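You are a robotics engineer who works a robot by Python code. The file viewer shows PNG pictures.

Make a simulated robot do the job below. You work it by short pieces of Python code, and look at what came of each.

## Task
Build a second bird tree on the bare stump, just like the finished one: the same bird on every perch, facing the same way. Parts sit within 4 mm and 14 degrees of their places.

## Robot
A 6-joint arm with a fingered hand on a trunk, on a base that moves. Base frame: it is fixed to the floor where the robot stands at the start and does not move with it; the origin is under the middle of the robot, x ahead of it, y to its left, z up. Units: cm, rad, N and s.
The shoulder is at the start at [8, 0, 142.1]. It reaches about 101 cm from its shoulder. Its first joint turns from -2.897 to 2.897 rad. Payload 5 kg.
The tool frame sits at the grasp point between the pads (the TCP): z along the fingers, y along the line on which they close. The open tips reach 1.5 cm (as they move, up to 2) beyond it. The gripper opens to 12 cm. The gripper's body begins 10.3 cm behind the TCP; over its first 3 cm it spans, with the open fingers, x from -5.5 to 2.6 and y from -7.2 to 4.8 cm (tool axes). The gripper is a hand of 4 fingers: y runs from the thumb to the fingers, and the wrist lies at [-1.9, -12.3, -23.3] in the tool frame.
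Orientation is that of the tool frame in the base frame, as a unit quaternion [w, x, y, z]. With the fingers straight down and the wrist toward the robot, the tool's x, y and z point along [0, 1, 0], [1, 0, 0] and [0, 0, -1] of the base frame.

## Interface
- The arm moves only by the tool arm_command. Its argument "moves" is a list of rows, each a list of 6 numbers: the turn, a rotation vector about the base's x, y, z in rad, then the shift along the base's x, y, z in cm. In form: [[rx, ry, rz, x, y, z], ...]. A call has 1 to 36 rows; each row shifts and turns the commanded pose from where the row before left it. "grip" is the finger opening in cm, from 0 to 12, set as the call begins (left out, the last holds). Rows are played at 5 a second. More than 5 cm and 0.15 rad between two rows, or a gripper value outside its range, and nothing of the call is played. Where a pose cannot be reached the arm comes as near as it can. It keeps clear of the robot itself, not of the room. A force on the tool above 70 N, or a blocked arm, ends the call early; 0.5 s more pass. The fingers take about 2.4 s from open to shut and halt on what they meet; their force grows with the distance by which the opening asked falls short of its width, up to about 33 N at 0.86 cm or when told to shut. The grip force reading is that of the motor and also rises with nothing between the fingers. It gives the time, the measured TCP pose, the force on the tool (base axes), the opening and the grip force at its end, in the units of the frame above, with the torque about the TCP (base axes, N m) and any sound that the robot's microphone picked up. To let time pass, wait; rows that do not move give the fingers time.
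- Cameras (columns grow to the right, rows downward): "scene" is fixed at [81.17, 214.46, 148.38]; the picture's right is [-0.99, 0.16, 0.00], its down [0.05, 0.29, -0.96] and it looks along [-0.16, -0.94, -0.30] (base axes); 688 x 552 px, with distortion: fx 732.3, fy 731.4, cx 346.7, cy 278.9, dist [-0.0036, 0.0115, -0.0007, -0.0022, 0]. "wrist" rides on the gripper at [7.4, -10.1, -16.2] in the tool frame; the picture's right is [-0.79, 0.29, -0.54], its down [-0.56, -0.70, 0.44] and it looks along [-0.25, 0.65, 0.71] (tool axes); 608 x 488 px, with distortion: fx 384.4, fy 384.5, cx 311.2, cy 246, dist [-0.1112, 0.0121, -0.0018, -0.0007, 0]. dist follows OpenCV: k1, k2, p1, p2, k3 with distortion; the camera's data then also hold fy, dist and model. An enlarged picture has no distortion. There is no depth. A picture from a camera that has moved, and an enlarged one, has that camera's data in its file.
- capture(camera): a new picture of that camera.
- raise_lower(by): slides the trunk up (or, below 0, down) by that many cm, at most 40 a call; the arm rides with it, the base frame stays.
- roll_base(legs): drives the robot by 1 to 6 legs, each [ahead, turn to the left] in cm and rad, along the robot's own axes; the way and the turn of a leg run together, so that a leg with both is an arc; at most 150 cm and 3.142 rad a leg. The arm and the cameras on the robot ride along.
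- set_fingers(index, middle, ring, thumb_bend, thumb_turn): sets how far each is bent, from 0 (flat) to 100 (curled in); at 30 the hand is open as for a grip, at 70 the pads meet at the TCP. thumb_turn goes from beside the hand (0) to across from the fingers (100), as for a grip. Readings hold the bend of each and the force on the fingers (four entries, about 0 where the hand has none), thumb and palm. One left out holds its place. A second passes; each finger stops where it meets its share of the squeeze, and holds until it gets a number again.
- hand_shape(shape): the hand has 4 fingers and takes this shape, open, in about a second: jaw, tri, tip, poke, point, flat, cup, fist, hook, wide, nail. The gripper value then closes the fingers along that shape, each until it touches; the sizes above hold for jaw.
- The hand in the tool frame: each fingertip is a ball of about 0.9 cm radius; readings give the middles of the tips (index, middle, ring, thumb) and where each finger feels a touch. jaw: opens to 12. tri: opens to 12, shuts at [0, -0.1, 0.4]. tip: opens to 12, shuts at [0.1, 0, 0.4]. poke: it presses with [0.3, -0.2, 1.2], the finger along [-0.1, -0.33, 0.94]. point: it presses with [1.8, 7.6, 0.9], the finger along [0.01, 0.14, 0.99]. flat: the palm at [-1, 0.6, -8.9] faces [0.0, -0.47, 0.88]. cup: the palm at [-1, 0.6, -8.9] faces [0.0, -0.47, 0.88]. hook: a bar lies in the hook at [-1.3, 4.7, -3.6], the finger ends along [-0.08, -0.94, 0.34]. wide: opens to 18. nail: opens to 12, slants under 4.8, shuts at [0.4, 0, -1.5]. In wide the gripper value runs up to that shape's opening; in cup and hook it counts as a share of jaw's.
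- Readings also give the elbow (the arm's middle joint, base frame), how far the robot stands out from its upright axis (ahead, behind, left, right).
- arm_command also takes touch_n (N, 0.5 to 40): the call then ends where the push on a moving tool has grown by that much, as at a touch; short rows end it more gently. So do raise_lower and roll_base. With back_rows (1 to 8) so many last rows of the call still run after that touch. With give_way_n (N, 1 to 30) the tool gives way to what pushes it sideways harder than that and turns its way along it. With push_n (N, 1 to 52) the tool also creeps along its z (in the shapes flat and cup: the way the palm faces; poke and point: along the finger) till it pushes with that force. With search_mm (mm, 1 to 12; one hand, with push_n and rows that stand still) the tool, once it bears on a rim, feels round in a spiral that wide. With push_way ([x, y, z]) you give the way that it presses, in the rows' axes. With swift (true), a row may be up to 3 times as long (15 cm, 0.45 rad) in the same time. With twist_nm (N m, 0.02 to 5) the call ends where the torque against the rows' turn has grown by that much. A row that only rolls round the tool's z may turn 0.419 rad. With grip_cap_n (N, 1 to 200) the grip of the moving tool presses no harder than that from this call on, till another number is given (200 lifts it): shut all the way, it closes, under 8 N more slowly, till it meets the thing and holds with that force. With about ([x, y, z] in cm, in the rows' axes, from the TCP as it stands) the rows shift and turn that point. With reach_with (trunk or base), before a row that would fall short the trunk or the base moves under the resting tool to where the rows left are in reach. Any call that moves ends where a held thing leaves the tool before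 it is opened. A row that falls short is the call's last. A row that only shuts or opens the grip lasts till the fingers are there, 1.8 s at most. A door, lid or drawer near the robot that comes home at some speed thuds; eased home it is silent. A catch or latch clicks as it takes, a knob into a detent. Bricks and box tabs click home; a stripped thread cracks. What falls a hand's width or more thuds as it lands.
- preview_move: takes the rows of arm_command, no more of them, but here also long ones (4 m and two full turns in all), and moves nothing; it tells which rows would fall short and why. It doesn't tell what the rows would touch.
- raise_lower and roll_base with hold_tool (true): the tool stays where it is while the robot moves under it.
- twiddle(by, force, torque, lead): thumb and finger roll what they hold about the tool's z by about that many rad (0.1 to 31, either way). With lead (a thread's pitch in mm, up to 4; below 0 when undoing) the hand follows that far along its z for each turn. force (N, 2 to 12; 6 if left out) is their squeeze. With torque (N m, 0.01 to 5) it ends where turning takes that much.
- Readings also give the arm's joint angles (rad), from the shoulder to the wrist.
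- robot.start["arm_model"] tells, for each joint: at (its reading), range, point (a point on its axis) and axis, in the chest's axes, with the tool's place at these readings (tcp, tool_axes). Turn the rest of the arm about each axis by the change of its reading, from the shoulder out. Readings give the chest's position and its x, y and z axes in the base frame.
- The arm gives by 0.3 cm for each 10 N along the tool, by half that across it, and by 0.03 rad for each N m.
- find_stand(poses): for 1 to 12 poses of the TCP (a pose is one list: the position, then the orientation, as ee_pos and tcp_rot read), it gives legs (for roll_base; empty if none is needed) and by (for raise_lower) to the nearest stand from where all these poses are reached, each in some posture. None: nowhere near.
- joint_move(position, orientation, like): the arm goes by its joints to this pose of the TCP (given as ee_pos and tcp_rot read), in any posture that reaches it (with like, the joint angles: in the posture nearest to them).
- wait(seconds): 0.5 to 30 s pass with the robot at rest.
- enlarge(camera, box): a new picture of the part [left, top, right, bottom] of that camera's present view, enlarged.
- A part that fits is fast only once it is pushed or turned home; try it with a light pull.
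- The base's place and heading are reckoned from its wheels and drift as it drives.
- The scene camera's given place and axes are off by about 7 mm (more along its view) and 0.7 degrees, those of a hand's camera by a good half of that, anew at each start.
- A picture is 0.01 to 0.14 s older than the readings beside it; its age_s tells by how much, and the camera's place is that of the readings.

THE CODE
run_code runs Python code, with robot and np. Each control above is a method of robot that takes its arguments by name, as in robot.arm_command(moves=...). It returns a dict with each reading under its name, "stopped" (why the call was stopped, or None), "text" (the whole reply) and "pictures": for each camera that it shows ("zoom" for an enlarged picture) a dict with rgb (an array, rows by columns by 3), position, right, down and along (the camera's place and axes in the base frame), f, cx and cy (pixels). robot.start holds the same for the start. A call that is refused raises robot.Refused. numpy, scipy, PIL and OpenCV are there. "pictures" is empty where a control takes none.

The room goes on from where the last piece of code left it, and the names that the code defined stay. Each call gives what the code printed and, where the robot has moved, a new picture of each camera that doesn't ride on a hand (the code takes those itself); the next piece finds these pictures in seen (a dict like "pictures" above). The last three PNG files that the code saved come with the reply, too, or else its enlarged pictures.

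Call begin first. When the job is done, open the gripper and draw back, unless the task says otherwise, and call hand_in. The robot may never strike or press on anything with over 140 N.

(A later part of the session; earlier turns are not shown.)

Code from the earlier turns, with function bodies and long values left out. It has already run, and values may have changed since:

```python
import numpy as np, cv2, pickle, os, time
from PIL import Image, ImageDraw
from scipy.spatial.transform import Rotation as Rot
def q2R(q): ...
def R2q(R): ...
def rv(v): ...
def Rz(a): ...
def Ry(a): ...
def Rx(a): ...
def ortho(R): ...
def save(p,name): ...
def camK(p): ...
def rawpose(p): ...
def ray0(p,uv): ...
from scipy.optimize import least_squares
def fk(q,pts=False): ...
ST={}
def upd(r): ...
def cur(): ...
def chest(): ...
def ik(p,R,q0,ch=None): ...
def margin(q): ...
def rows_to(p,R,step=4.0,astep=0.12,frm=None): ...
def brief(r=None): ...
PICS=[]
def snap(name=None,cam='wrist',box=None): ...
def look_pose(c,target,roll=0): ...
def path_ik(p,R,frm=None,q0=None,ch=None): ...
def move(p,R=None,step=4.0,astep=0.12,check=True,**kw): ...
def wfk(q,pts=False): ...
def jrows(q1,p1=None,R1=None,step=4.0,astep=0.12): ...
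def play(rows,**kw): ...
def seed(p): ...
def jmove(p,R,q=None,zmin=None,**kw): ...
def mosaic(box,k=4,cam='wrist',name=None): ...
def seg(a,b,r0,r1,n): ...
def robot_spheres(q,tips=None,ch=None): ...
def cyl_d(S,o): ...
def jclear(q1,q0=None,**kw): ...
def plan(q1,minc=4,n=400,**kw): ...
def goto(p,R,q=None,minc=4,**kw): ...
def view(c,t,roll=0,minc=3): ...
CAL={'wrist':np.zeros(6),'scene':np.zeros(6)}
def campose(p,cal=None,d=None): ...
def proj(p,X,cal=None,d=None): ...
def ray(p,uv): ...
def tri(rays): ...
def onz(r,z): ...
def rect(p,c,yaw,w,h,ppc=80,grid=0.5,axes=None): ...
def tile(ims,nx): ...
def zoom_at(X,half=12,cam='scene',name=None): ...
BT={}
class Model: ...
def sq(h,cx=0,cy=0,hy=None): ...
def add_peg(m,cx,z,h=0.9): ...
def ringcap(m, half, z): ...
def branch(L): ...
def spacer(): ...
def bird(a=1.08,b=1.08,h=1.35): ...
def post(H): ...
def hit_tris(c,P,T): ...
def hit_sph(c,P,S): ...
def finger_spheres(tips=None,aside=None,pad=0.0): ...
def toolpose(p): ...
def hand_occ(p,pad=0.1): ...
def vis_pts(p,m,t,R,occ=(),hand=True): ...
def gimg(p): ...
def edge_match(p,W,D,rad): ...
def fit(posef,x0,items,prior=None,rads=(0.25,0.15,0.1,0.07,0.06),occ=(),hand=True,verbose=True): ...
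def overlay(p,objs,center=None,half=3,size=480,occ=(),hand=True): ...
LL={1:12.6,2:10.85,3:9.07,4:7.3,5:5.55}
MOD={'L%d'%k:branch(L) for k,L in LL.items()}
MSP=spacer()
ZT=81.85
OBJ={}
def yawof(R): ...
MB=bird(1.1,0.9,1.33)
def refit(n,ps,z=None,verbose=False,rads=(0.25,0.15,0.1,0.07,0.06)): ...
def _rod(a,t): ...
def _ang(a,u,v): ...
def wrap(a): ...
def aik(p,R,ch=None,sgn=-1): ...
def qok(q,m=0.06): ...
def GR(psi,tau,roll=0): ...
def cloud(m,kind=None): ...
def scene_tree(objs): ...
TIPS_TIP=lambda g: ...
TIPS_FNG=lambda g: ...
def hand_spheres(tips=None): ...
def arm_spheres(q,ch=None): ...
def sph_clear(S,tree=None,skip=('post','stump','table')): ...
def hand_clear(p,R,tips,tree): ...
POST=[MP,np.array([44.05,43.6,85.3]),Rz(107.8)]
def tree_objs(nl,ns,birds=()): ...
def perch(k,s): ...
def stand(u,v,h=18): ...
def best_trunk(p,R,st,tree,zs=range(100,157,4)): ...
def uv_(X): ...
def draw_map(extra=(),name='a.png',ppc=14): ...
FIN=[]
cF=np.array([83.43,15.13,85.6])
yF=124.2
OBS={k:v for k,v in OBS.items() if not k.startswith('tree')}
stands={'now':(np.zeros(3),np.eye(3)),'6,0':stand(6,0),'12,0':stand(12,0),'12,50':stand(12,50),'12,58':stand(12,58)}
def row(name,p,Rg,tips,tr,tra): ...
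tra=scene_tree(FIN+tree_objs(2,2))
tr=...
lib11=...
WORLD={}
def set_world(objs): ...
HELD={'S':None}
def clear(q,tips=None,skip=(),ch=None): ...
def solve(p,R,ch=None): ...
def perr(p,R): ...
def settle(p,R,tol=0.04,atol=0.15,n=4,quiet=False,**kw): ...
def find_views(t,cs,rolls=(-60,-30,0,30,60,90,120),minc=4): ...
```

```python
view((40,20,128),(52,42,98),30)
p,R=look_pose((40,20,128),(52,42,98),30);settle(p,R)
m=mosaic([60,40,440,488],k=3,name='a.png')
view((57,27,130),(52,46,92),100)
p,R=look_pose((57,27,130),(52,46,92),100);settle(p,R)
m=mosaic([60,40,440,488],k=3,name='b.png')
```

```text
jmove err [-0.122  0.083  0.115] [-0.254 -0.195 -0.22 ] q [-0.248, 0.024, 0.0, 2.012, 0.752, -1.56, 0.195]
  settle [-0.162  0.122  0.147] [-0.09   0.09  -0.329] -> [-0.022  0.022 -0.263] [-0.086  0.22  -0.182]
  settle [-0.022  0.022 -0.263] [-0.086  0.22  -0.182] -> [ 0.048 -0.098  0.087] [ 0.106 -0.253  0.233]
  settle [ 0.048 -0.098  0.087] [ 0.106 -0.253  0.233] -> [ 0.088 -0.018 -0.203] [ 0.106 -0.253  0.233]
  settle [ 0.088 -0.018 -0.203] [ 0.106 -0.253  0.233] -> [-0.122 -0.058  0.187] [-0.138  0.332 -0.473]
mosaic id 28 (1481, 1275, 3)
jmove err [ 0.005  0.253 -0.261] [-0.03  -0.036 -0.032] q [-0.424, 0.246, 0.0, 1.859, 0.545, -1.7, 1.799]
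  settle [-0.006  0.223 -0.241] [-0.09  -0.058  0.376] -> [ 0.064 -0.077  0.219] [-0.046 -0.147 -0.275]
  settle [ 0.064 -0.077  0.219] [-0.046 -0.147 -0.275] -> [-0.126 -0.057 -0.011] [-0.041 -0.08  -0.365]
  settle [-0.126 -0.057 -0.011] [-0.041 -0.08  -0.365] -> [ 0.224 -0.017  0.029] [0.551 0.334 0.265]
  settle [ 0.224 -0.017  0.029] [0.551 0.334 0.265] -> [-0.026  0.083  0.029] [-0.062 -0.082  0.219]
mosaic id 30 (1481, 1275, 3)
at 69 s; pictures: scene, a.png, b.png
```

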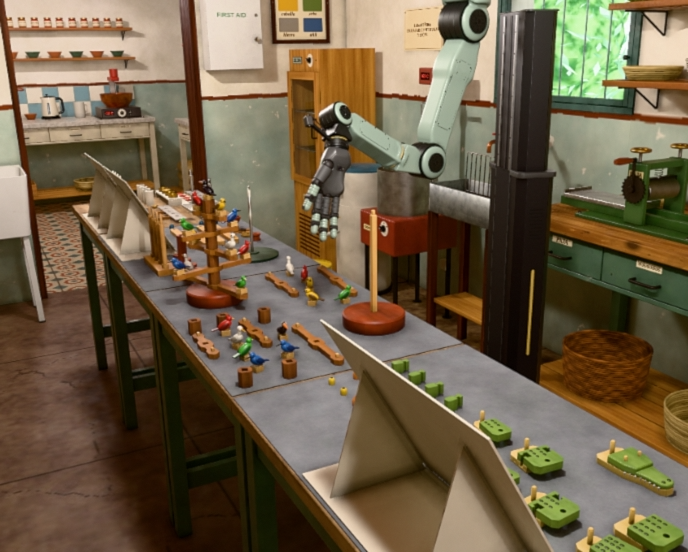

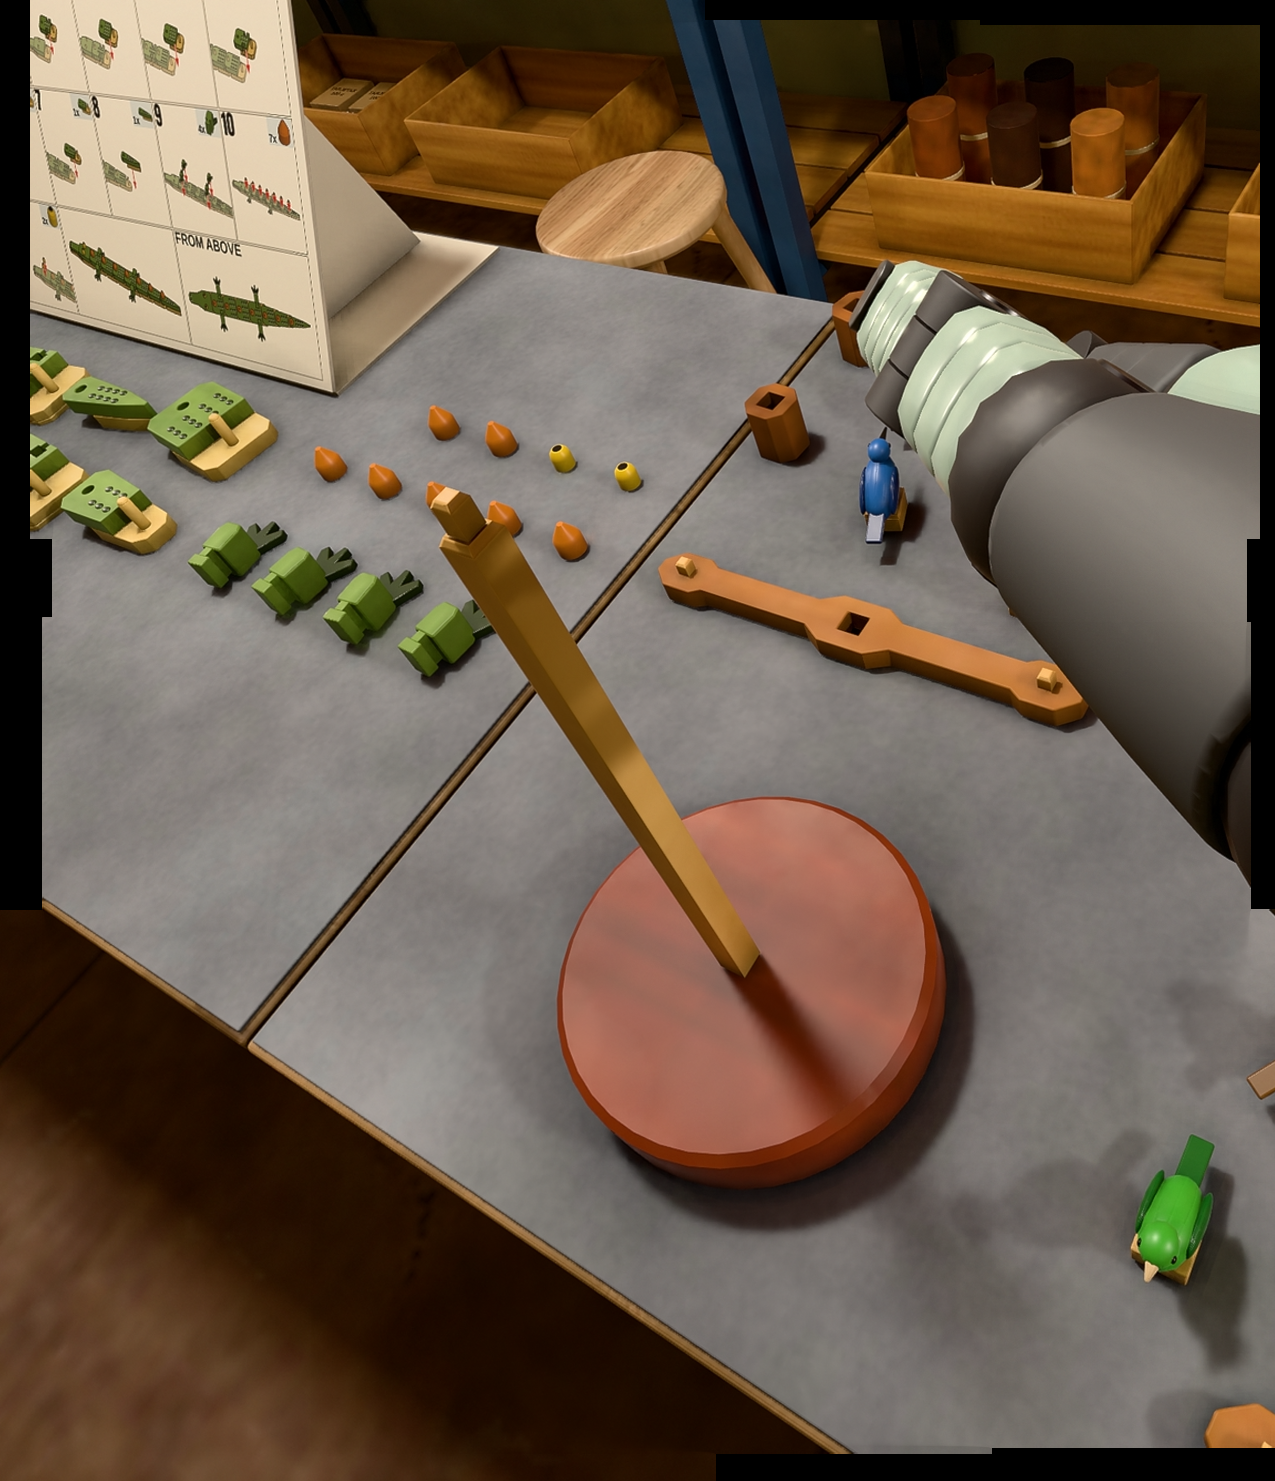

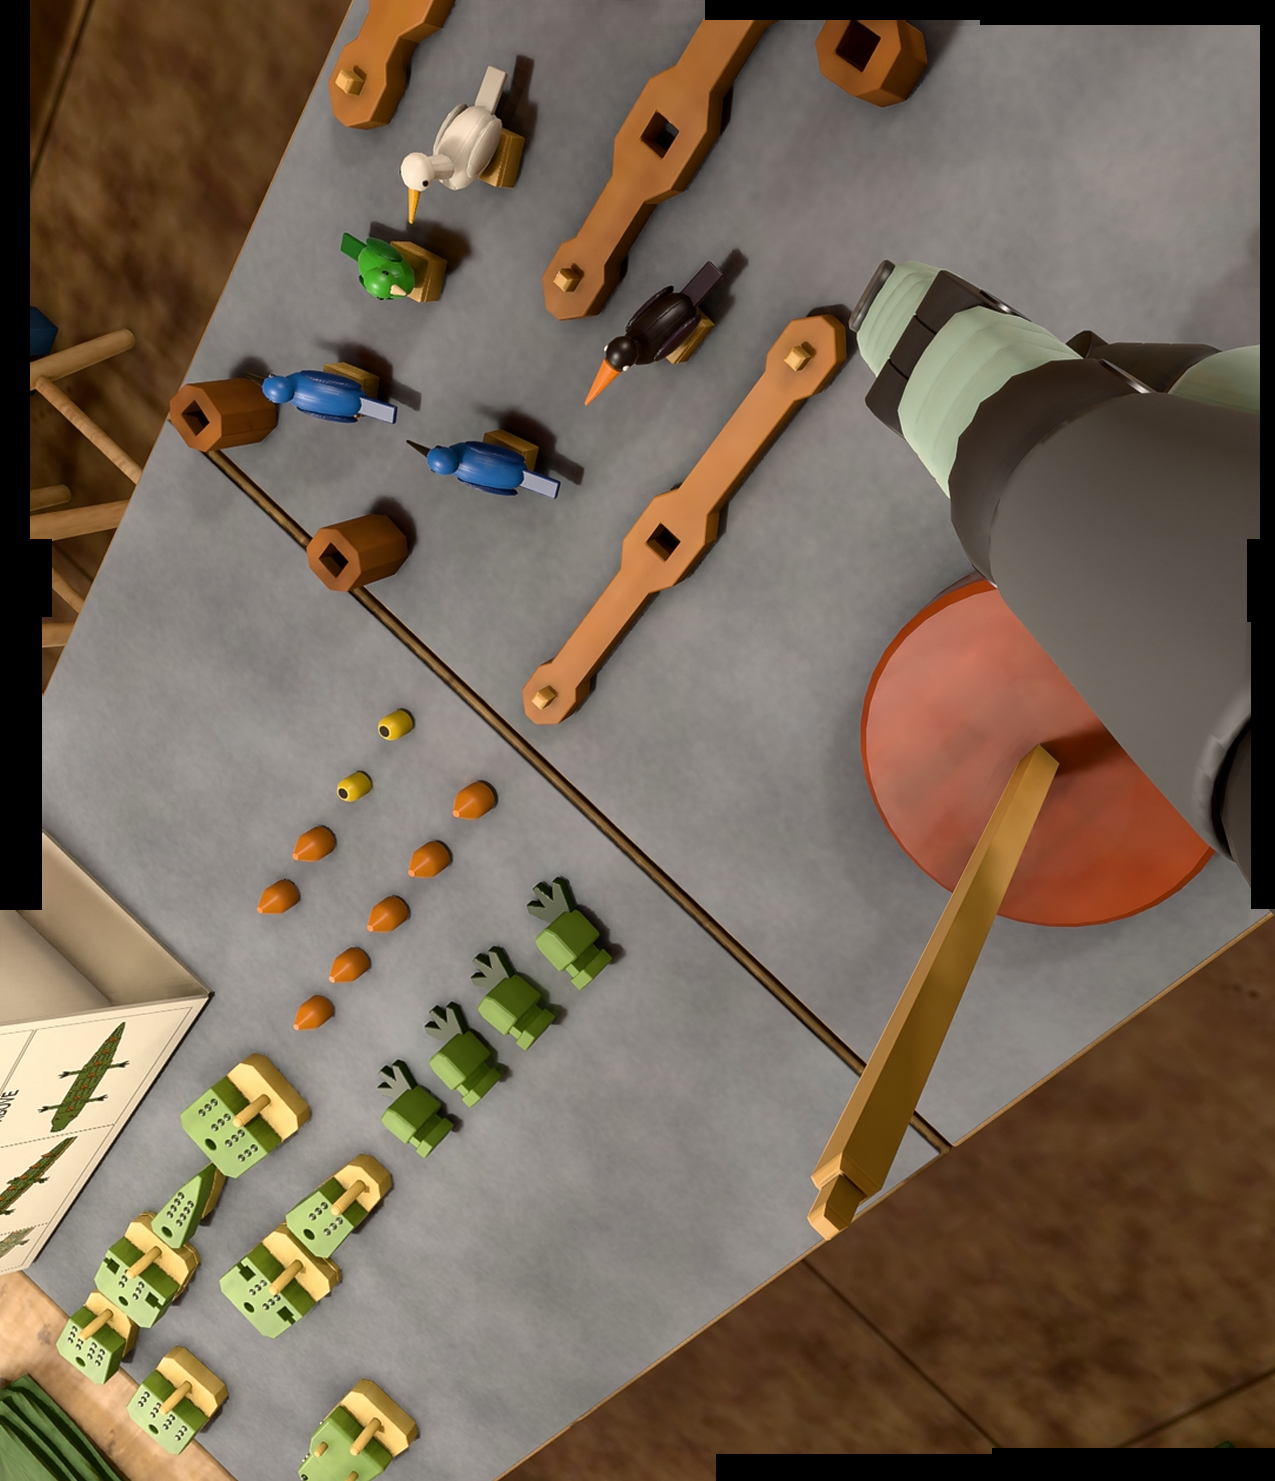

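```python
p0,R0=cur();cmd=np.zeros(3)
def st(d,n=1,z=1):
    global cmd
    r=upd(robot.arm_command(moves=[[0,0,0,*[float(v)/n for v in d]]]*n+[[0]*6]*z));cmd=cmd+d;e,w=perr(p0,R0);print('t',r['t'],'cmd',cmd,'meas',e,'diff',e-cmd,'rot',w,r['joint angles'])
for i in range(3): st(np.zeros(3))
for i in range(5): st(np.array([.1,0,0]))
for i in range(5): st(np.array([-.1,0,0]))
for i in range(3): st(np.array([0,0,1.]),2)
for i in range(3): st(np.array([0,0,-1.]),2)
for i in range(3):
    r=upd(robot.wait(seconds=1));print(perr(p0,R0))
```

```text
t 69.6 cmd [0. 0. 0.] meas [ 0.   -0.01 -0.01] diff [ 0.   -0.01 -0.01] rot [ 0.023 -0.09  -0.067] [-0.422, 0.248, 0.0, 1.866, 0.546, -1.707, 1.798]
t 70.1 cmd [0. 0. 0.] meas [ 0.01 -0.01 -0.01] diff [ 0.01 -0.01 -0.01] rot [ 0.023 -0.09  -0.067] [-0.422, 0.248, 0.0, 1.866, 0.546, -1.707, 1.798]
t 70.6 cmd [0. 0. 0.] meas [ 0.01 -0.01 -0.01] diff [ 0.01 -0.01 -0.01] rot [ 0.023 -0.09  -0.067] [-0.422, 0.248, 0.0, 1.866, 0.546, -1.707, 1.798]
t 71.1 cmd [0.1 0.  0. ] meas [-0.04 -0.08 -0.05] diff [-0.14 -0.08 -0.05] rot [-0.028  0.023  0.157] [-0.422, 0.248, 0.0, 1.859, 0.546, -1.703, 1.796]
t 71.6 cmd [0.2 0.  0. ] meas [-0.03 -0.09 -0.02] diff [-0.23 -0.09 -0.02] rot [ 0.023 -0.09  -0.067] [-0.422, 0.248, 0.0, 1.861, 0.546, -1.703, 1.796]
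t 72.1 cmd [0.3 0.  0. ] meas [ 0.13 -0.02 -0.15] diff [-0.17 -0.02 -0.15] rot [ 0.023 -0.09  -0.067] [-0.421, 0.251, 0.0, 1.857, 0.546, -1.703, 1.794]
t 72.6 cmd [0.4 0.  0. ] meas [ 0.31 -0.08 -0.12] diff [-0.09 -0.08 -0.12] rot [ 0.023 -0.09  -0.067] [-0.419, 0.253, 0.0, 1.854, 0.546, -1.702, 1.792]
t 73.2 cmd [0.5 0.  0. ] meas [ 0.48 -0.07 -0.08] diff [-0.02 -0.07 -0.08] rot [ 0.023 -0.09  -0.067] [-0.419, 0.255, 0.0, 1.85, 0.548, -1.702, 1.791]
t 73.8 cmd [0.4 0.  0. ] meas [ 0.26 -0.04 -0.14] diff [-0.14 -0.04 -0.14] rot [0. 0. 0.] [-0.421, 0.253, 0.0, 1.855, 0.546, -1.703, 1.794]
t 74.2 cmd [0.3 0.  0. ] meas [ 0.14  0.02 -0.04] diff [-0.16  0.02 -0.04] rot [ 0.028 -0.023 -0.157] [-0.422, 0.251, 0.0, 1.859, 0.546, -1.705, 1.798]
t 74.7 cmd [0.2 0.  0. ] meas [-0.02 -0.13  0.07] diff [-0.22 -0.13  0.07] rot [-0.005 -0.067  0.09 ] [-0.421, 0.248, 0.0, 1.864, 0.546, -1.707, 1.798]
t 75.2 cmd [0.1 0.  0. ] meas [-0.03  0.1   0.06] diff [-0.13  0.1   0.06] rot [-0.005 -0.067  0.09 ] [-0.422, 0.246, 0.0, 1.866, 0.546, -1.707, 1.799]
t 75.7 cmd [0. 0. 0.] meas [-0.19 -0.11  0.02] diff [-0.19 -0.11  0.02] rot [-0.005 -0.067  0.09 ] [-0.424, 0.244, 0.0, 1.869, 0.545, -1.707, 1.799]
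t 76.6 cmd [0. 0. 1.] meas [-0.17 -0.13  0.92] diff [-0.17 -0.13 -0.08] rot [0. 0. 0.] [-0.421, 0.255, 0.0, 1.887, 0.548, -1.733, 1.813]
t 77.3 cmd [0. 0. 2.] meas [-0.15 -0.18  1.98] diff [-0.15 -0.18 -0.02] rot [0. 0. 0.] [-0.422, 0.265, 0.0, 1.902, 0.55, -1.754, 1.827]
t 78.1 cmd [0. 0. 3.] meas [-0.14  0.04  2.89] diff [-0.14  0.04 -0.11] rot [ 0.118 -0.    -0.152] [-0.424, 0.279, 0.0, 1.916, 0.553, -1.777, 1.843]
t 78.9 cmd [0. 0. 2.] meas [ 0.05 -0.02  1.88] diff [ 0.05 -0.02 -0.12] rot [0.062 0.047 0.161] [-0.422, 0.269, 0.0, 1.897, 0.552, -1.754, 1.827]
t 79.5 cmd [0. 0. 1.] meas [-0.09 -0.1   1.02] diff [-0.09 -0.1   0.02] rot [-0.005 -0.067  0.09 ] [-0.424, 0.257, 0.0, 1.881, 0.548, -1.728, 1.812]
t 80.4 cmd [0. 0. 0.] meas [-0.17 -0.03 -0.09] diff [-0.17 -0.03 -0.09] rot [-0.005 -0.067  0.09 ] [-0.422, 0.246, 0.0, 1.868, 0.546, -1.707, 1.798]
(array([-0.18, -0.01, -0.11]), array([-0.005, -0.067,  0.09 ]))
(array([-0.17, -0.01, -0.11]), array([-0.005, -0.067,  0.09 ]))
(array([-0.17, -0.01, -0.11]), array([-0.005, -0.067,  0.09 ]))
at 83 s; pictures: scene
```

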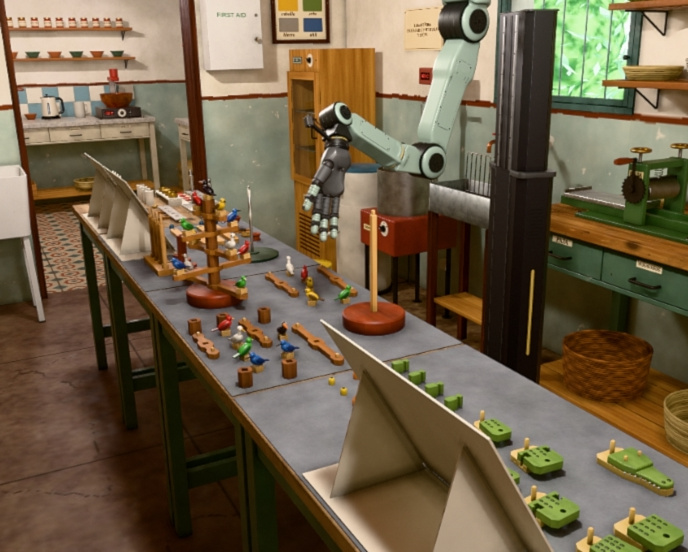

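```python
wp=[p for p in PICS if p['cam']=='wrist' and p['id'] in (6,10,12,14,16,28,30)]
Rs=[];Ps=[]
for p in wp:
    a,B=toolpose(p);c,R=rawpose(p);Rs.append(B.T@R);Ps.append(B.T@(c-a))
RTC0=ortho(np.mean(Rs,0));PTC0=np.mean(Ps,0);print(RTC0.T,PTC0,np.std(Ps,0))
OBJ['toucan'][2]=Rz(104.2)
OBJ['post']=POST
VP=[PICS[i] for i in (6,8,10,12,14,16,28,30)]
gn=[n for n in OBJ]
def global_fit(VP,gn,rads,free_cal=True):
    global ZT
    wv=[p for p in VP if p['cam']=='wrist'];nw=len(wv)
    x=np.r_[CAL['wrist'],CAL['scene'],ZT,POST[1][2],np.concatenate([p.get('d',np.zeros(6)) for p in wv]),np.concatenate([[*OBJ[n][1][:2],yawof(OBJ[n][2])] for n in gn])];o0=14+6*nw;x00=x.copy()
    def pose(x,j): 
        a=x[o0+3*j:o0+3*j+3];return np.array([a[0],a[1],x[13] if gn[j]=='post' else x[12]]),cv2.Rodrigues(np.array([0,0,np.radians(a[2])]))[0]
    for rad in rads:
        M={}
        for p in VP:
            L=[]
            for j,n in enumerate(gn):
                m=OBJ[n][0];t,R=pose(x,j);occ=[o for k,o in OBJ.items() if k!=n and np.linalg.norm(o[1]-t)<16]+([POST] if n!='post' else [])+(FIN if p['id'] in (12,14,16) and t[0]>60 else [])
                v=vis_pts(p,m,t,R,occ)
                if v.sum()<12: continue
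                q,nn,ok,w=edge_match(p,m.P[v]@R.T+t,m.D[v]@R.T,rad)
                if ok.sum()>0.5*v.sum(): L.append((np.full(ok.sum(),j),m.P[v][ok],q[ok],nn[ok],w[ok]))
            M[p['id']]=[np.concatenate(a) for a in zip(*L)]
        def f(x,parts=False):
            cal={'wrist':x[:6],'scene':x[6:12]};PS=[pose(x,j) for j in range(len(gn))];T=np.array([a for a,b in PS]);RR=np.array([b for a,b in PS]);o=[]
            for p in VP:
                J,P,q,nn,w=M[p['id']];d=x[14+6*wv.index(p):][:6] if False else (x[14+6*[a['id'] for a in wv].index(p['id']):][:6] if p['cam']=='wrist' else None)
                e=((proj(p,np.einsum('nij,nj->ni',RR[J],P)+T[J],cal,d)-q)*nn).sum(1);o.append(e if parts else e*w)
            if parts: return o
            o=np.concatenate(o);o=np.sign(o)*np.sqrt(2*np.log1p(0.5*(o/0.7)**2))*0.7/2.0
            D=x[14:o0].reshape(-1,6);O=(x[o0:]-x00[o0:]).reshape(-1,3)
            return np.r_[o,(D[:,:3]/0.075).ravel(),(D[:,3:]/0.0016).ravel(),x[:3]/.4,x[3:6]/.008,x[6:9]/1,x[9:12]/.015,(O/[.3,.3,1.0]).ravel()]
        s=least_squares(f,x,x_scale='jac',max_nfev=8);x=s.x
        CAL['wrist']=x[:6].copy();CAL['scene']=x[6:12].copy();ZT=x[12]
        for i,p in enumerate(wv): p['d']=x[14+6*i:20+6*i].copy()
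        for j,n in enumerate(gn): OBJ[n][1],OBJ[n][2]=pose(x,j)
        print(rad,[(p['id'],len(e),round(float(np.median(np.abs(e))),2)) for p,e in zip(VP,f(x,True))])
    sd=np.sqrt(np.diag(np.linalg.inv(s.jac.T@s.jac)))
    print('cal',x[:14]);print('sd',sd[:14]);print(x[14:o0].reshape(-1,6)*[1,1,1,1e3,1e3,1e3])
t0=time.time();global_fit(VP,gn,(0.25,0.15,0.1,0.07));print(time.time()-t0)
for n in gn: print(n,OBJ[n][1],round(yawof(OBJ[n][2]),2))
save(tile([overlay(PICS[i],[POST],center=POST[1]+[0,0,h],half=2,size=380) for h in (25,0.5) for i in (8,6,28,30)],4),'a.png')
```

```text
[[-0.789  0.289 -0.542]
 [-0.561 -0.7    0.443]
 [-0.252  0.653  0.714]] [  7.366 -10.128 -16.102] [0.071 0.092 0.094]
0.25 [(6, 2933, 0.39), (8, 4499, 0.51), (10, 1435, 0.44), (12, 2733, 0.36), (14, 1942, 0.57), (16, 2182, 0.6), (28, 1309, 0.3), (30, 2382, 0.51)]
0.15 [(6, 2790, 0.36), (8, 4498, 0.47), (10, 1412, 0.36), (12, 2709, 0.29), (14, 1945, 0.47), (16, 2141, 0.42), (28, 1231, 0.26), (30, 2329, 0.43)]
0.1 [(6, 2741, 0.34), (8, 4468, 0.46), (10, 1380, 0.32), (12, 2668, 0.28), (14, 1923, 0.47), (16, 2117, 0.4), (28, 1231, 0.25), (30, 2296, 0.4)]
0.07 [(6, 2700, 0.33), (8, 4435, 0.46), (10, 1372, 0.32), (12, 2652, 0.27), (14, 1908, 0.45), (16, 2105, 0.39), (28, 1226, 0.25), (30, 2279, 0.39)]
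cal [ 0.039 -0.001  0.065  0.002  0.003 -0.005  0.892 -0.189 -0.398 -0.003  0.006  0.02  81.723 85.371]
sd [0.05  0.049 0.088 0.001 0.001 0.001 0.183 0.091 0.089 0.    0.001 0.    0.086 0.085]
[[-0.069  0.069  0.019  0.256 -0.251 -0.079]
 [ 0.005  0.068 -0.035  0.473 -0.481 -0.037]
 [ 0.045 -0.018  0.103  1.056 -0.024 -0.887]
 [-0.081  0.007 -0.06  -1.376  1.233  0.847]
 [ 0.111 -0.193  0.012 -1.928 -1.869  0.394]
 [-0.031  0.021 -0.016  1.019  0.539  0.633]
 [ 0.048  0.102 -0.026  0.15   0.63  -1.318]]
41.29997158050537
L1 [47.746  6.877 81.723] 101.85
L2 [60.356 54.941 81.723] 107.5
L3 [64.331  7.347 81.723] 107.4
L4 [74.307 44.861 81.723] 107.87
L5 [86.203 50.68  81.723] 107.79
blue1 [75.064 66.004 81.723] 40.73
blue2 [67.784 60.205 81.723] 36.37
green1 [77.183 59.031 81.723] -145.16
white1 [78.572 52.294 81.723] 126.06
red1 [81.369 42.668 81.723] -171.04
toucan [67.863 48.737 81.723] 103.83
yellow1 [57.442 25.106 81.723] -19.49
green2 [48.283 25.424 81.723] -160.64
yellow2 [56.563 13.563 81.723] 90.62
red2 [56.925  3.585 81.723] -102.55
white2 [60.755 -3.898 81.723] -81.04
sp1 [77.801 72.794 81.723] 0.5
sp2 [68.282 70.34  81.723] 12.15
sp3 [88.835 40.278 81.723] 16.0
sp4 [81.795 37.82  81.723] 24.15
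sp5 [71.295 35.671 81.723] 23.97
post [44.047 43.656 85.371] 107.6
at 83 s; pictures: a.png
```

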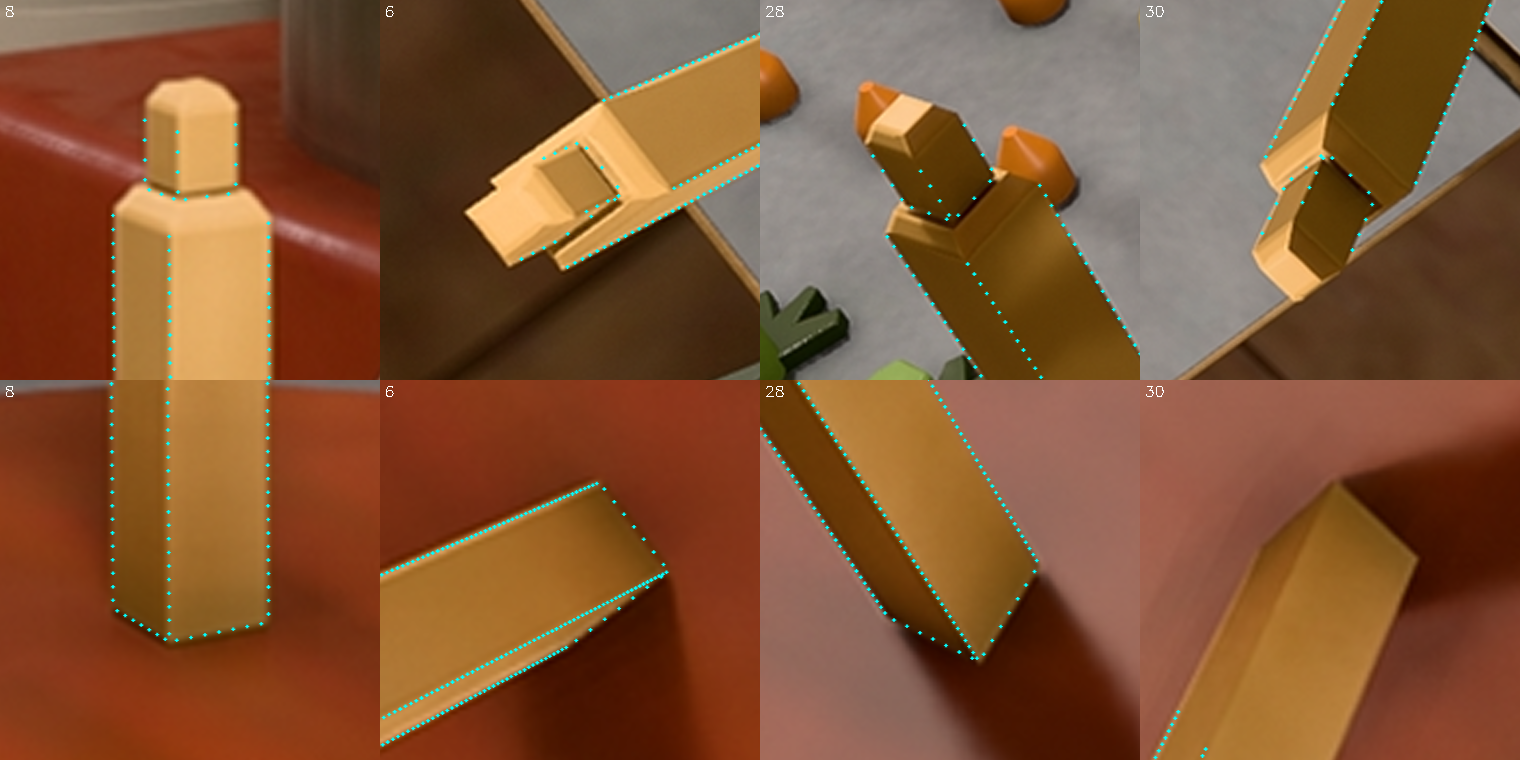

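```python
def scaled_fit(names,VPs,sc0):
    # common scale of a class, poses free
    x=np.r_[sc0,0,np.concatenate([[*OBJ[n][1][:2],yawof(OBJ[n][2])] for n in names])];x0=x.copy()
    for rad in (0.14,0.1,0.07):
        M=[]
        for j,n in enumerate(names):
            m,t0,_=OBJ[n];t=np.r_[x[4+3*j:6+3*j],t0[2]+x[3]];R=Rz(x[6+3*j]);occ=[o for k,o in OBJ.items() if k!=n and np.linalg.norm(o[1]-t)<16]
            for p in VPs:
                v=vis_pts(p,m,t,R,occ)
                if v.sum()<12: continue
                q,nn,ok,w=edge_match(p,(m.P[v]*x[:3])@R.T+t,m.D[v]@R.T,rad)
                if ok.sum()>.6*v.sum(): M.append((j,p,m.P[v][ok],q[ok],nn[ok],w[ok],t0[2]))
        def f(x):
            o=np.concatenate([((proj(p,(P*x[:3])@Rz(x[6+3*j]).T+np.r_[x[4+3*j:6+3*j],z+x[3]])-q)*nn).sum(1)*w for j,p,P,q,nn,w,z in M])
            return np.r_[np.sign(o)*np.sqrt(2*np.log1p(0.5*(o/0.7)**2))*0.7,(x[4:]-x0[4:])/0.3]
        x=least_squares(f,x,x_scale='jac',max_nfev=8).x
    return x[:4]
print('branch',scaled_fit(['L1','L2','L3','L4','L5'],VP,[1,1,1.03]))
print('spacer',scaled_fit(['sp1','sp2','sp3','sp4','sp5'],VP,[1,1,1]))
print('bird',scaled_fit(list(BT),VP,[1,1,1]))
print('post',scaled_fit(['post'],VP,[1,1,1.003]))
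for k in range(1,6):
    xx=fit(lambda x,k_:(x[:3],Rz(x[3])),[83.45,15.0,85.4+5.0*(k-1),124.2+90*((k+1)%2)],[(PICS[i],MOD['L%d'%k]) for i in (8,12,16)],rads=(0.35,0.25,0.15,0.1,0.07),occ=[o for o in FIN if o[0] is not MOD['L%d'%k]]);print(k,xx)
```

```text
branch [ 1.006  0.992  1.025 -0.003]
spacer [0.996 0.994 0.987 0.014]
bird [0.996 1.08  1.03  0.001]
post [ 1.01   1.004  1.    -0.003]
   fit [(8, 352, 390, 0.48), (12, 109, 115, 0.38), (16, 315, 365, 0.49)]
1 [ 83.556  15.033  85.385 124.377]
   fit [(8, 304, 368, 0.64), (12, 164, 184, 0.24), (16, 274, 306, 0.52)]
2 [ 83.551  14.868  90.467 214.378]
   fit [(8, 287, 323, 0.39), (12, 94, 101, 0.38), (16, 213, 247, 0.59)]
3 [ 83.611  14.96   95.49  124.443]
   fit [(8, 234, 280, 0.59), (12, 47, 58, 0.49), (16, 155, 170, 0.48)]
4 [ 83.615  14.914 100.572 214.287]
   fit [(8, 182, 207, 0.4), (16, 194, 222, 0.53)]
5 [ 83.623  14.957 105.592 124.147]
at 83 s; pictures: none, as the robot has not moved
```

```python
lib12=r'''
PTC0=np.array([7.38,-10.12,-16.16])
KF={'p':np.array(ST['ee_pos'],float),'R':q2R(ST['tcp_rot']),'vp':0.075**2,'vr':0.0016**2,'last':None}
LOG=[]
def cur(): return KF['p'].copy(),KF['R'].copy()
def kf_meas(p,R,tag=''):
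    e=p-KF['p'];w=Rot.from_matrix(R@KF['R'].T).as_rotvec();LOG.append((ST.get('t'),tag,e,w,np.sqrt(KF['vp'])))
    if np.linalg.norm(e)>4.5*np.sqrt(KF['vp']+.075**2)+0.05: print('  KF jump',e);KF['vp']+=1.0
    if np.linalg.norm(w)>4.5*np.sqrt(KF['vr']+.0016**2)+0.001: print('  KF rot jump',np.degrees(w));KF['vr']+=1e-3
    k=KF['vp']/(KF['vp']+0.075**2);KF['p']=KF['p']+k*e;KF['vp']*=1-k
    k=KF['vr']/(KF['vr']+0.0016**2);KF['R']=rv(k*w)@KF['R'];KF['vr']*=1-k
def kf_read(r,tag=''):
    p=np.array(r['ee_pos'],float)
    if KF['last'] is None or np.linalg.norm(p-KF['last'])>0.035: kf_meas(p,q2R(r['tcp_rot']),tag)
    KF['last']=p
def cmd(rows,**kw):
    rows=[[float(v) for v in r] for r in rows];r=upd(robot.arm_command(moves=rows,**kw));A=np.array(rows)
    for a in A: KF['p']=KF['p']+a[3:];KF['R']=rv(a[:3])@KF['R']
    d=np.linalg.norm(A[:,3:],axis=1).sum();w=np.linalg.norm(A[:,:3],axis=1).sum()
    KF['vp']+=(0.002*d+0.03*w)**2+0.004**2;KF['vr']+=(0.00004*d+0.001*w)**2+0.0001**2
    if r['stopped'] or 'push_n' in kw or 'give_way_n' in kw: KF['vp']+=100;KF['vr']+=1e-2*(w>0.02)+0.001**2
    if r.get('sound') or 'sound' in r['text'] or 'heard' in r['text']: print('SOUND',[l for l in r['text'].split('\n') if 'sound' in l or 'heard' in l])
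    kf_read(r,'cmd');return r
def play(rows,**kw):
    for i in range(0,len(rows),36):
        r=cmd(rows[i:i+36],**kw)
        if r['stopped']: print('STOPPED',r['stopped']);break
    return r
def trunk(z,**kw):
    while abs(z-ST['chest position'][2])>0.5:
        by=float(np.clip(z-ST['chest position'][2],-39,39));by=min(by,ST['trunk travel left (down, up)'][1]-0.1)
        if abs(by)<0.3: break
        r=upd(robot.raise_lower(by=by,**kw))
        if not kw.get('hold_tool'): KF['p'][2]+=by
        KF['vp']+=0.3**2;KF['vr']+=0.003**2;kf_read(r,'trunk')
        if r['stopped']: print('STOPPED',r['stopped']);break
def probe(n=6,d=0.1,**kw):
    for i in range(n): cmd([[0,0,0,0,0,d if i%2==0 else -d],[0]*6],**kw)
def move(p,R=None,step=4.0,astep=0.12,**kw):
    if R is None: R=cur()[1]
    return play(rows_to(p,R,step,astep)+[[0]*6],**kw)
def jmove(p,R,q=None,step=4.0,astep=0.12,**kw):
    if q is None: q,_=solve(p,R)
    rows,P=jrows(q,p,R,step,astep);r=play(rows+[[0]*6],**kw)
    if np.abs(np.array(ST['joint angles'])-q).max()>0.08 or np.linalg.norm(cur()[0]-p)>0.5: print('jmove err',*perr(p,R),'q',ST['joint angles'],q)
    if r['stopped']: raise RuntimeError('stopped')
    return r
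def goto(p,R,minc=4,step=4.0,astep=0.12,**kw):
    q,_=solve(p,R);path=plan(q,minc,**kw)
    for v in path[:-1]:
        a,B=wfk(v);jmove(a,B,v,step,astep)
    return jmove(p,R,q,step,astep)
_snap0=snap
def snap(name=None,cam='wrist',box=None):
    p=_snap0(name,cam,box);stamp(p);return p
def stamp(p):
    if p['cam']=='wrist':
        c,R=rawpose(p)
        if KF.get('lastc') is None or np.linalg.norm(c-KF['lastc'])>0.035:
            Rt=R@RTC0.T;kf_meas(c-Rt@PTC0,Rt,'pic')
        KF['lastc']=c
        a,B=cur();p['_raw']=(a+B@PTC0,B@RTC0)
    p['tool']=cur()
def toolpose(p):
    return p['tool'] if 'tool' in p else (np.array(p['st']['ee_pos'],float),q2R(p['st']['tcp_rot']))
def zoom_at(X,half=6,cam='scene',name=None):
    b=dict(robot.start['pictures'][cam]);b['cam']=cam
    if cam=='wrist': a,B=cur();b['_raw']=(a+B@PTC0,B@RTC0)
    H,W=b['rgb'].shape[:2];uv=proj(b,X)[0];c,_=campose(b)
    hw=min(max(half*b['f']/np.linalg.norm(np.array(X)-c),W/12),W/2-1);hh=hw*H/W
    x=min(max(uv[0],hw),W-hw);y=min(max(uv[1],hh),H-hh)
    return snap(name,cam,[x-hw,y-hh,x+hw,y+hh])
def hand(shape=None,grip=None,n=6):
    if shape: upd(robot.hand_shape(shape=shape))
    if grip is not None: cmd([[0]*6]*n,grip=grip)
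    print('hand',ST['shape'],ST['opening'],ST['bend'],ST['fingertips'])
'''
open('lib12.py','w').write(lib12); exec(lib12)
cF=np.array([83.58,14.96,85.4]);yF=124.3;FIN=[]
for k in range(1,6):
    y=yF+90*((k+1)%2);FIN.append([MOD['L%d'%k],cF+[0,0,5.05*(k-1)],Rz(y)]);FIN.append([MSP,cF+[0,0,5.05*(k-1)+1.4],Rz(y)])
    for a in (0,180): FIN.append([MB,cF+Rz(y+a)[:,0]*LL[k]+[0,0,5.05*(k-1)+1.4],Rz(y+a)])
FIN.append([MB,cF+[0,0,25.2],Rz(yF+180)])
OBS['table']=(60,30,300,0,ZT);OBS['stump2']=(83.6,15,8,0,85.5)
set_world(list(OBJ.values())+FIN)
hand('tip');hand(grip=5,n=8)
m,t,R=OBJ['L1'];Rg=GR(yawof(R),30);pg=t+[0,0,1.05]-Rg[:,2]*0.45
for dz in (0,4,8,15,30):
    q=aik(pg+[0,0,dz],Rg);print(dz,q,clear(q))
print(robot.preview_move(moves=rows_to(pg+[0,0,8],Rg,100,3))['text'])
```

```text
hand tip 11.58 [30.0, 90.0, 93.0, 32.0, 93.0] [[0.12, 6.82, 0.36], [-1.29, -0.41, -5.05], [-3.24, -0.72, -6.28], [0.67, -6.34, 0.5]]
hand tip 4.93 [53.0, 93.0, 95.0, 54.0, 100.0] [[-0.02, 3.37, 0.54], [-1.15, -0.4, -5.6], [-3.31, -0.87, -6.49], [-0.04, -3.51, 0.39]]
0 [ 0.287 -0.099  0.     1.41   0.831 -1.04  -0.655] (0.09757798872934698, 'table')
4 [ 0.287 -0.13   0.     1.564  0.784 -1.124 -0.555] (3.2085970123405407, 'parts')
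8 [ 0.287 -0.149  0.     1.701  0.749 -1.21  -0.466] (5.602075375906911, 'parts')
15 [ 0.287 -0.154  0.     1.91   0.709 -1.363 -0.324] (11.654449244437707, 'parts')
30 [ 0.288 -0.039  0.     2.259  0.7   -1.719 -0.025] (22.943627935364745, 'parts')
every row is in reach
fingertips at the last pose, as now bent (base frame): [[51.2, 7.6, 90.8], [48.3, 2.8, 95.4], [48.3, 0.5, 95.2], [44.4, 6.1, 90.8]]
at 88 s; pictures: scene
```

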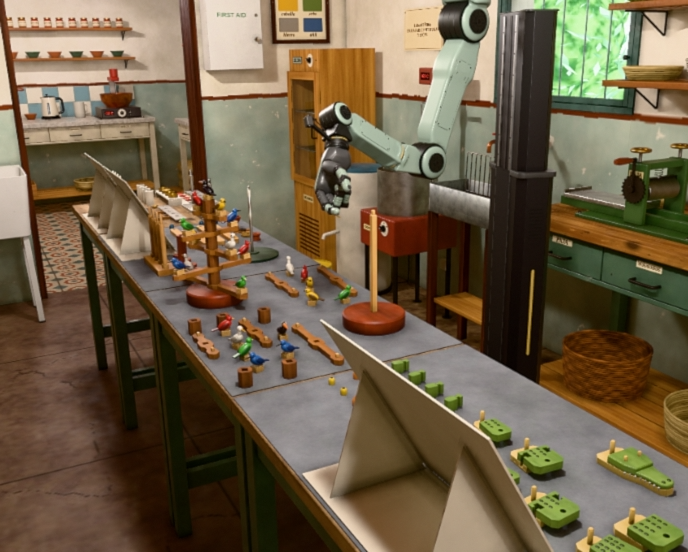

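```python
def qok(q,m=0.06):
    return q is not None and margin(q)>m and q[3]>0.42 and abs(q[5])>0.2 and q[1]>-0.17
goto(pg+[0,0,10],Rg)
probe(4)
move(pg+[0,0,2],Rg,step=2);probe(4)
print(perr(pg+[0,0,2],Rg),ST['chest position'])
for l in LOG: print(l[0],l[1],l[2],np.degrees(l[3]),round(l[4],3))
w=snap();wz=zoom_at(t+[0,0,1.3],6,'wrist');sz=zoom_at(t,10)
save(tile([overlay(w,[OBJ['L1']],half=16,size=600),overlay(wz,[OBJ['L1']],center=t+[0,0,1.3],half=5,size=600),overlay(sz,[OBJ['L1']],half=8,size=600)],3),'a.png')
```

```text
(array([-0.015,  0.068, -0.044]), array([ 0.085, -0.103, -0.036])) [0.09, 0.1, 155.7]
87.5 cmd [0. 0. 0.] [0. 0. 0.] 0.075
90.8 cmd [-0.063 -0.177  0.047] [ 0.089 -0.209 -0.066] 0.13
91.3 cmd [0.014 0.066 0.032] [ 0.018 -0.042 -0.013] 0.065
92.8 cmd [0.118 0.078 0.098] [0.08  0.062 0.011] 0.05
94.5 cmd [-0.063  0.203 -0.213] [ 0.159 -0.124 -0.047] 0.045
94.9 cmd [-0.016  0.18  -0.047] [ 0.047 -0.177 -0.054] 0.039
95.4 cmd [-0.043 -0.058  0.093] [ 0.107 -0.054 -0.023] 0.035
95.9 cmd [-0.015 -0.038  0.077] [ 0.018 -0.13  -0.038] 0.032
96.4 cmd [ 0.107 -0.052 -0.045] [ 0.085 -0.024 -0.013] 0.029
at 96 s; pictures: scene, a.png
```

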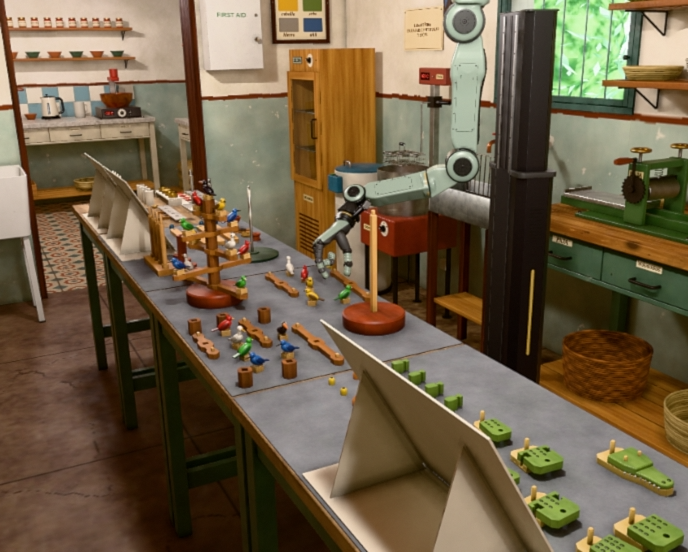

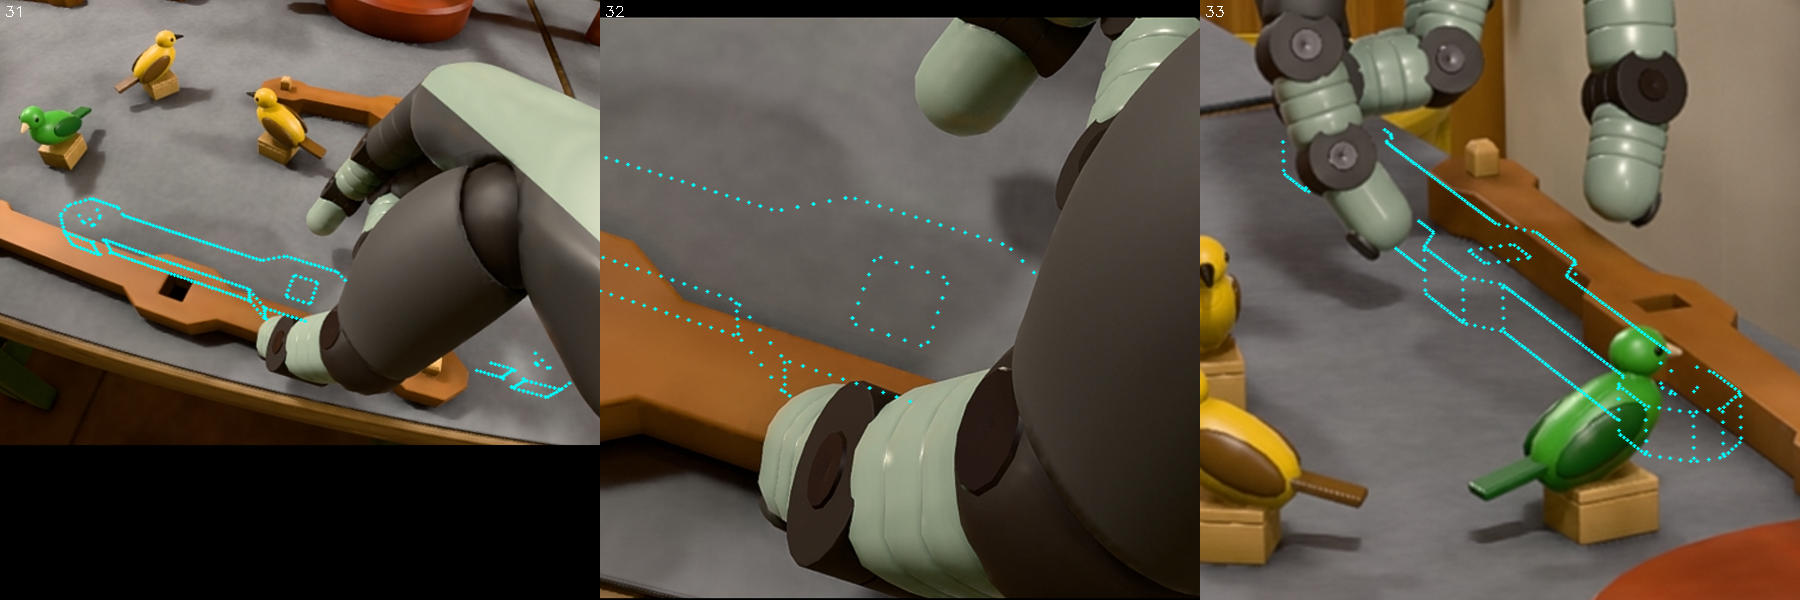

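```python
s2=snap(None,'scene',[255,235,385,339])
ob=[OBJ[n] for n in ['L1','L3','green2','yellow1','yellow2','red2','white2']]
save(tile([overlay(s2,ob,center=t+[4,5,2],half=17,size=800,hand=False),overlay(w,ob,center=t+[4,5,2],half=18,size=800)],2),'a.png')
print(sorted(os.listdir('pics'))[-30:])
print(t,pg,ST['ee_pos'],ST['joint angles'])
```

```text
['176_zoom.json', '176_zoom.png', '177_zoom.json', '177_zoom.png', '178_zoom.json', '178_zoom.png', '179_zoom.json', '179_zoom.png', '180_zoom.json', '180_zoom.png', '181_zoom.json', '181_zoom.png', '182_zoom.json', '182_zoom.png', '183_scene.json', '183_scene.png', '206_scene.json', '206_scene.png', '210_scene.json', '210_scene.png', '221_wrist.json', '221_wrist.png', '222_zoom.json', '222_zoom.png', '223_zoom.json', '223_zoom.png', '224_scene.json', '224_scene.png', '225_zoom.json', '225_zoom.png']
[47.746  6.877 81.723] [47.793  6.657 83.163] [47.87, 6.68, 85.08] [0.283, -0.112, 0.0, 1.482, 0.81, -1.075, -0.604]
at 96 s; pictures: a.png
```

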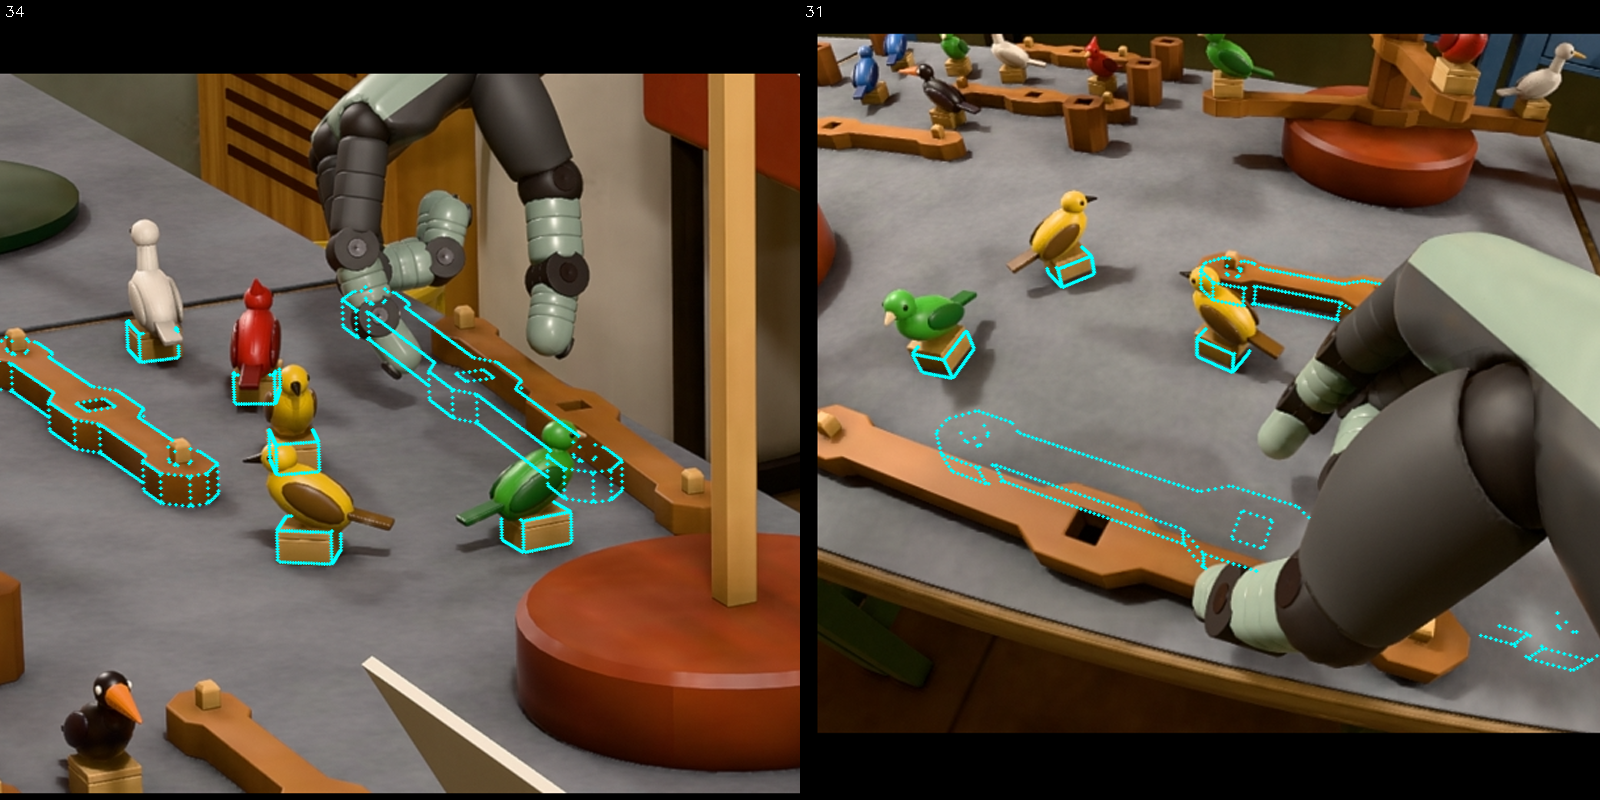

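```python
fs=[f for f in sorted(os.listdir('pics')) if f.endswith('scene.png')];print(fs)
ims=[]
for f in fs[-16:]:
    a=np.array(Image.open('pics/'+f).convert('RGB'))[245:320,295:385];a=cv2.resize(a,None,fx=4,fy=4,interpolation=cv2.INTER_CUBIC);cv2.putText(a,f[:3],(4,16),0,.6,(255,255,0),2);ims.append(a)
save(tile(ims,4),'a.png')
```

```text
['000_scene.png', '001_scene.png', '010_scene.png', '013_scene.png', '016_scene.png', '026_scene.png', '041_scene.png', '042_scene.png', '082_scene.png', '115_scene.png', '121_scene.png', '126_scene.png', '130_scene.png', '137_scene.png', '140_scene.png', '144_scene.png', '183_scene.png', '206_scene.png', '210_scene.png', '224_scene.png']
at 96 s; pictures: a.png
```

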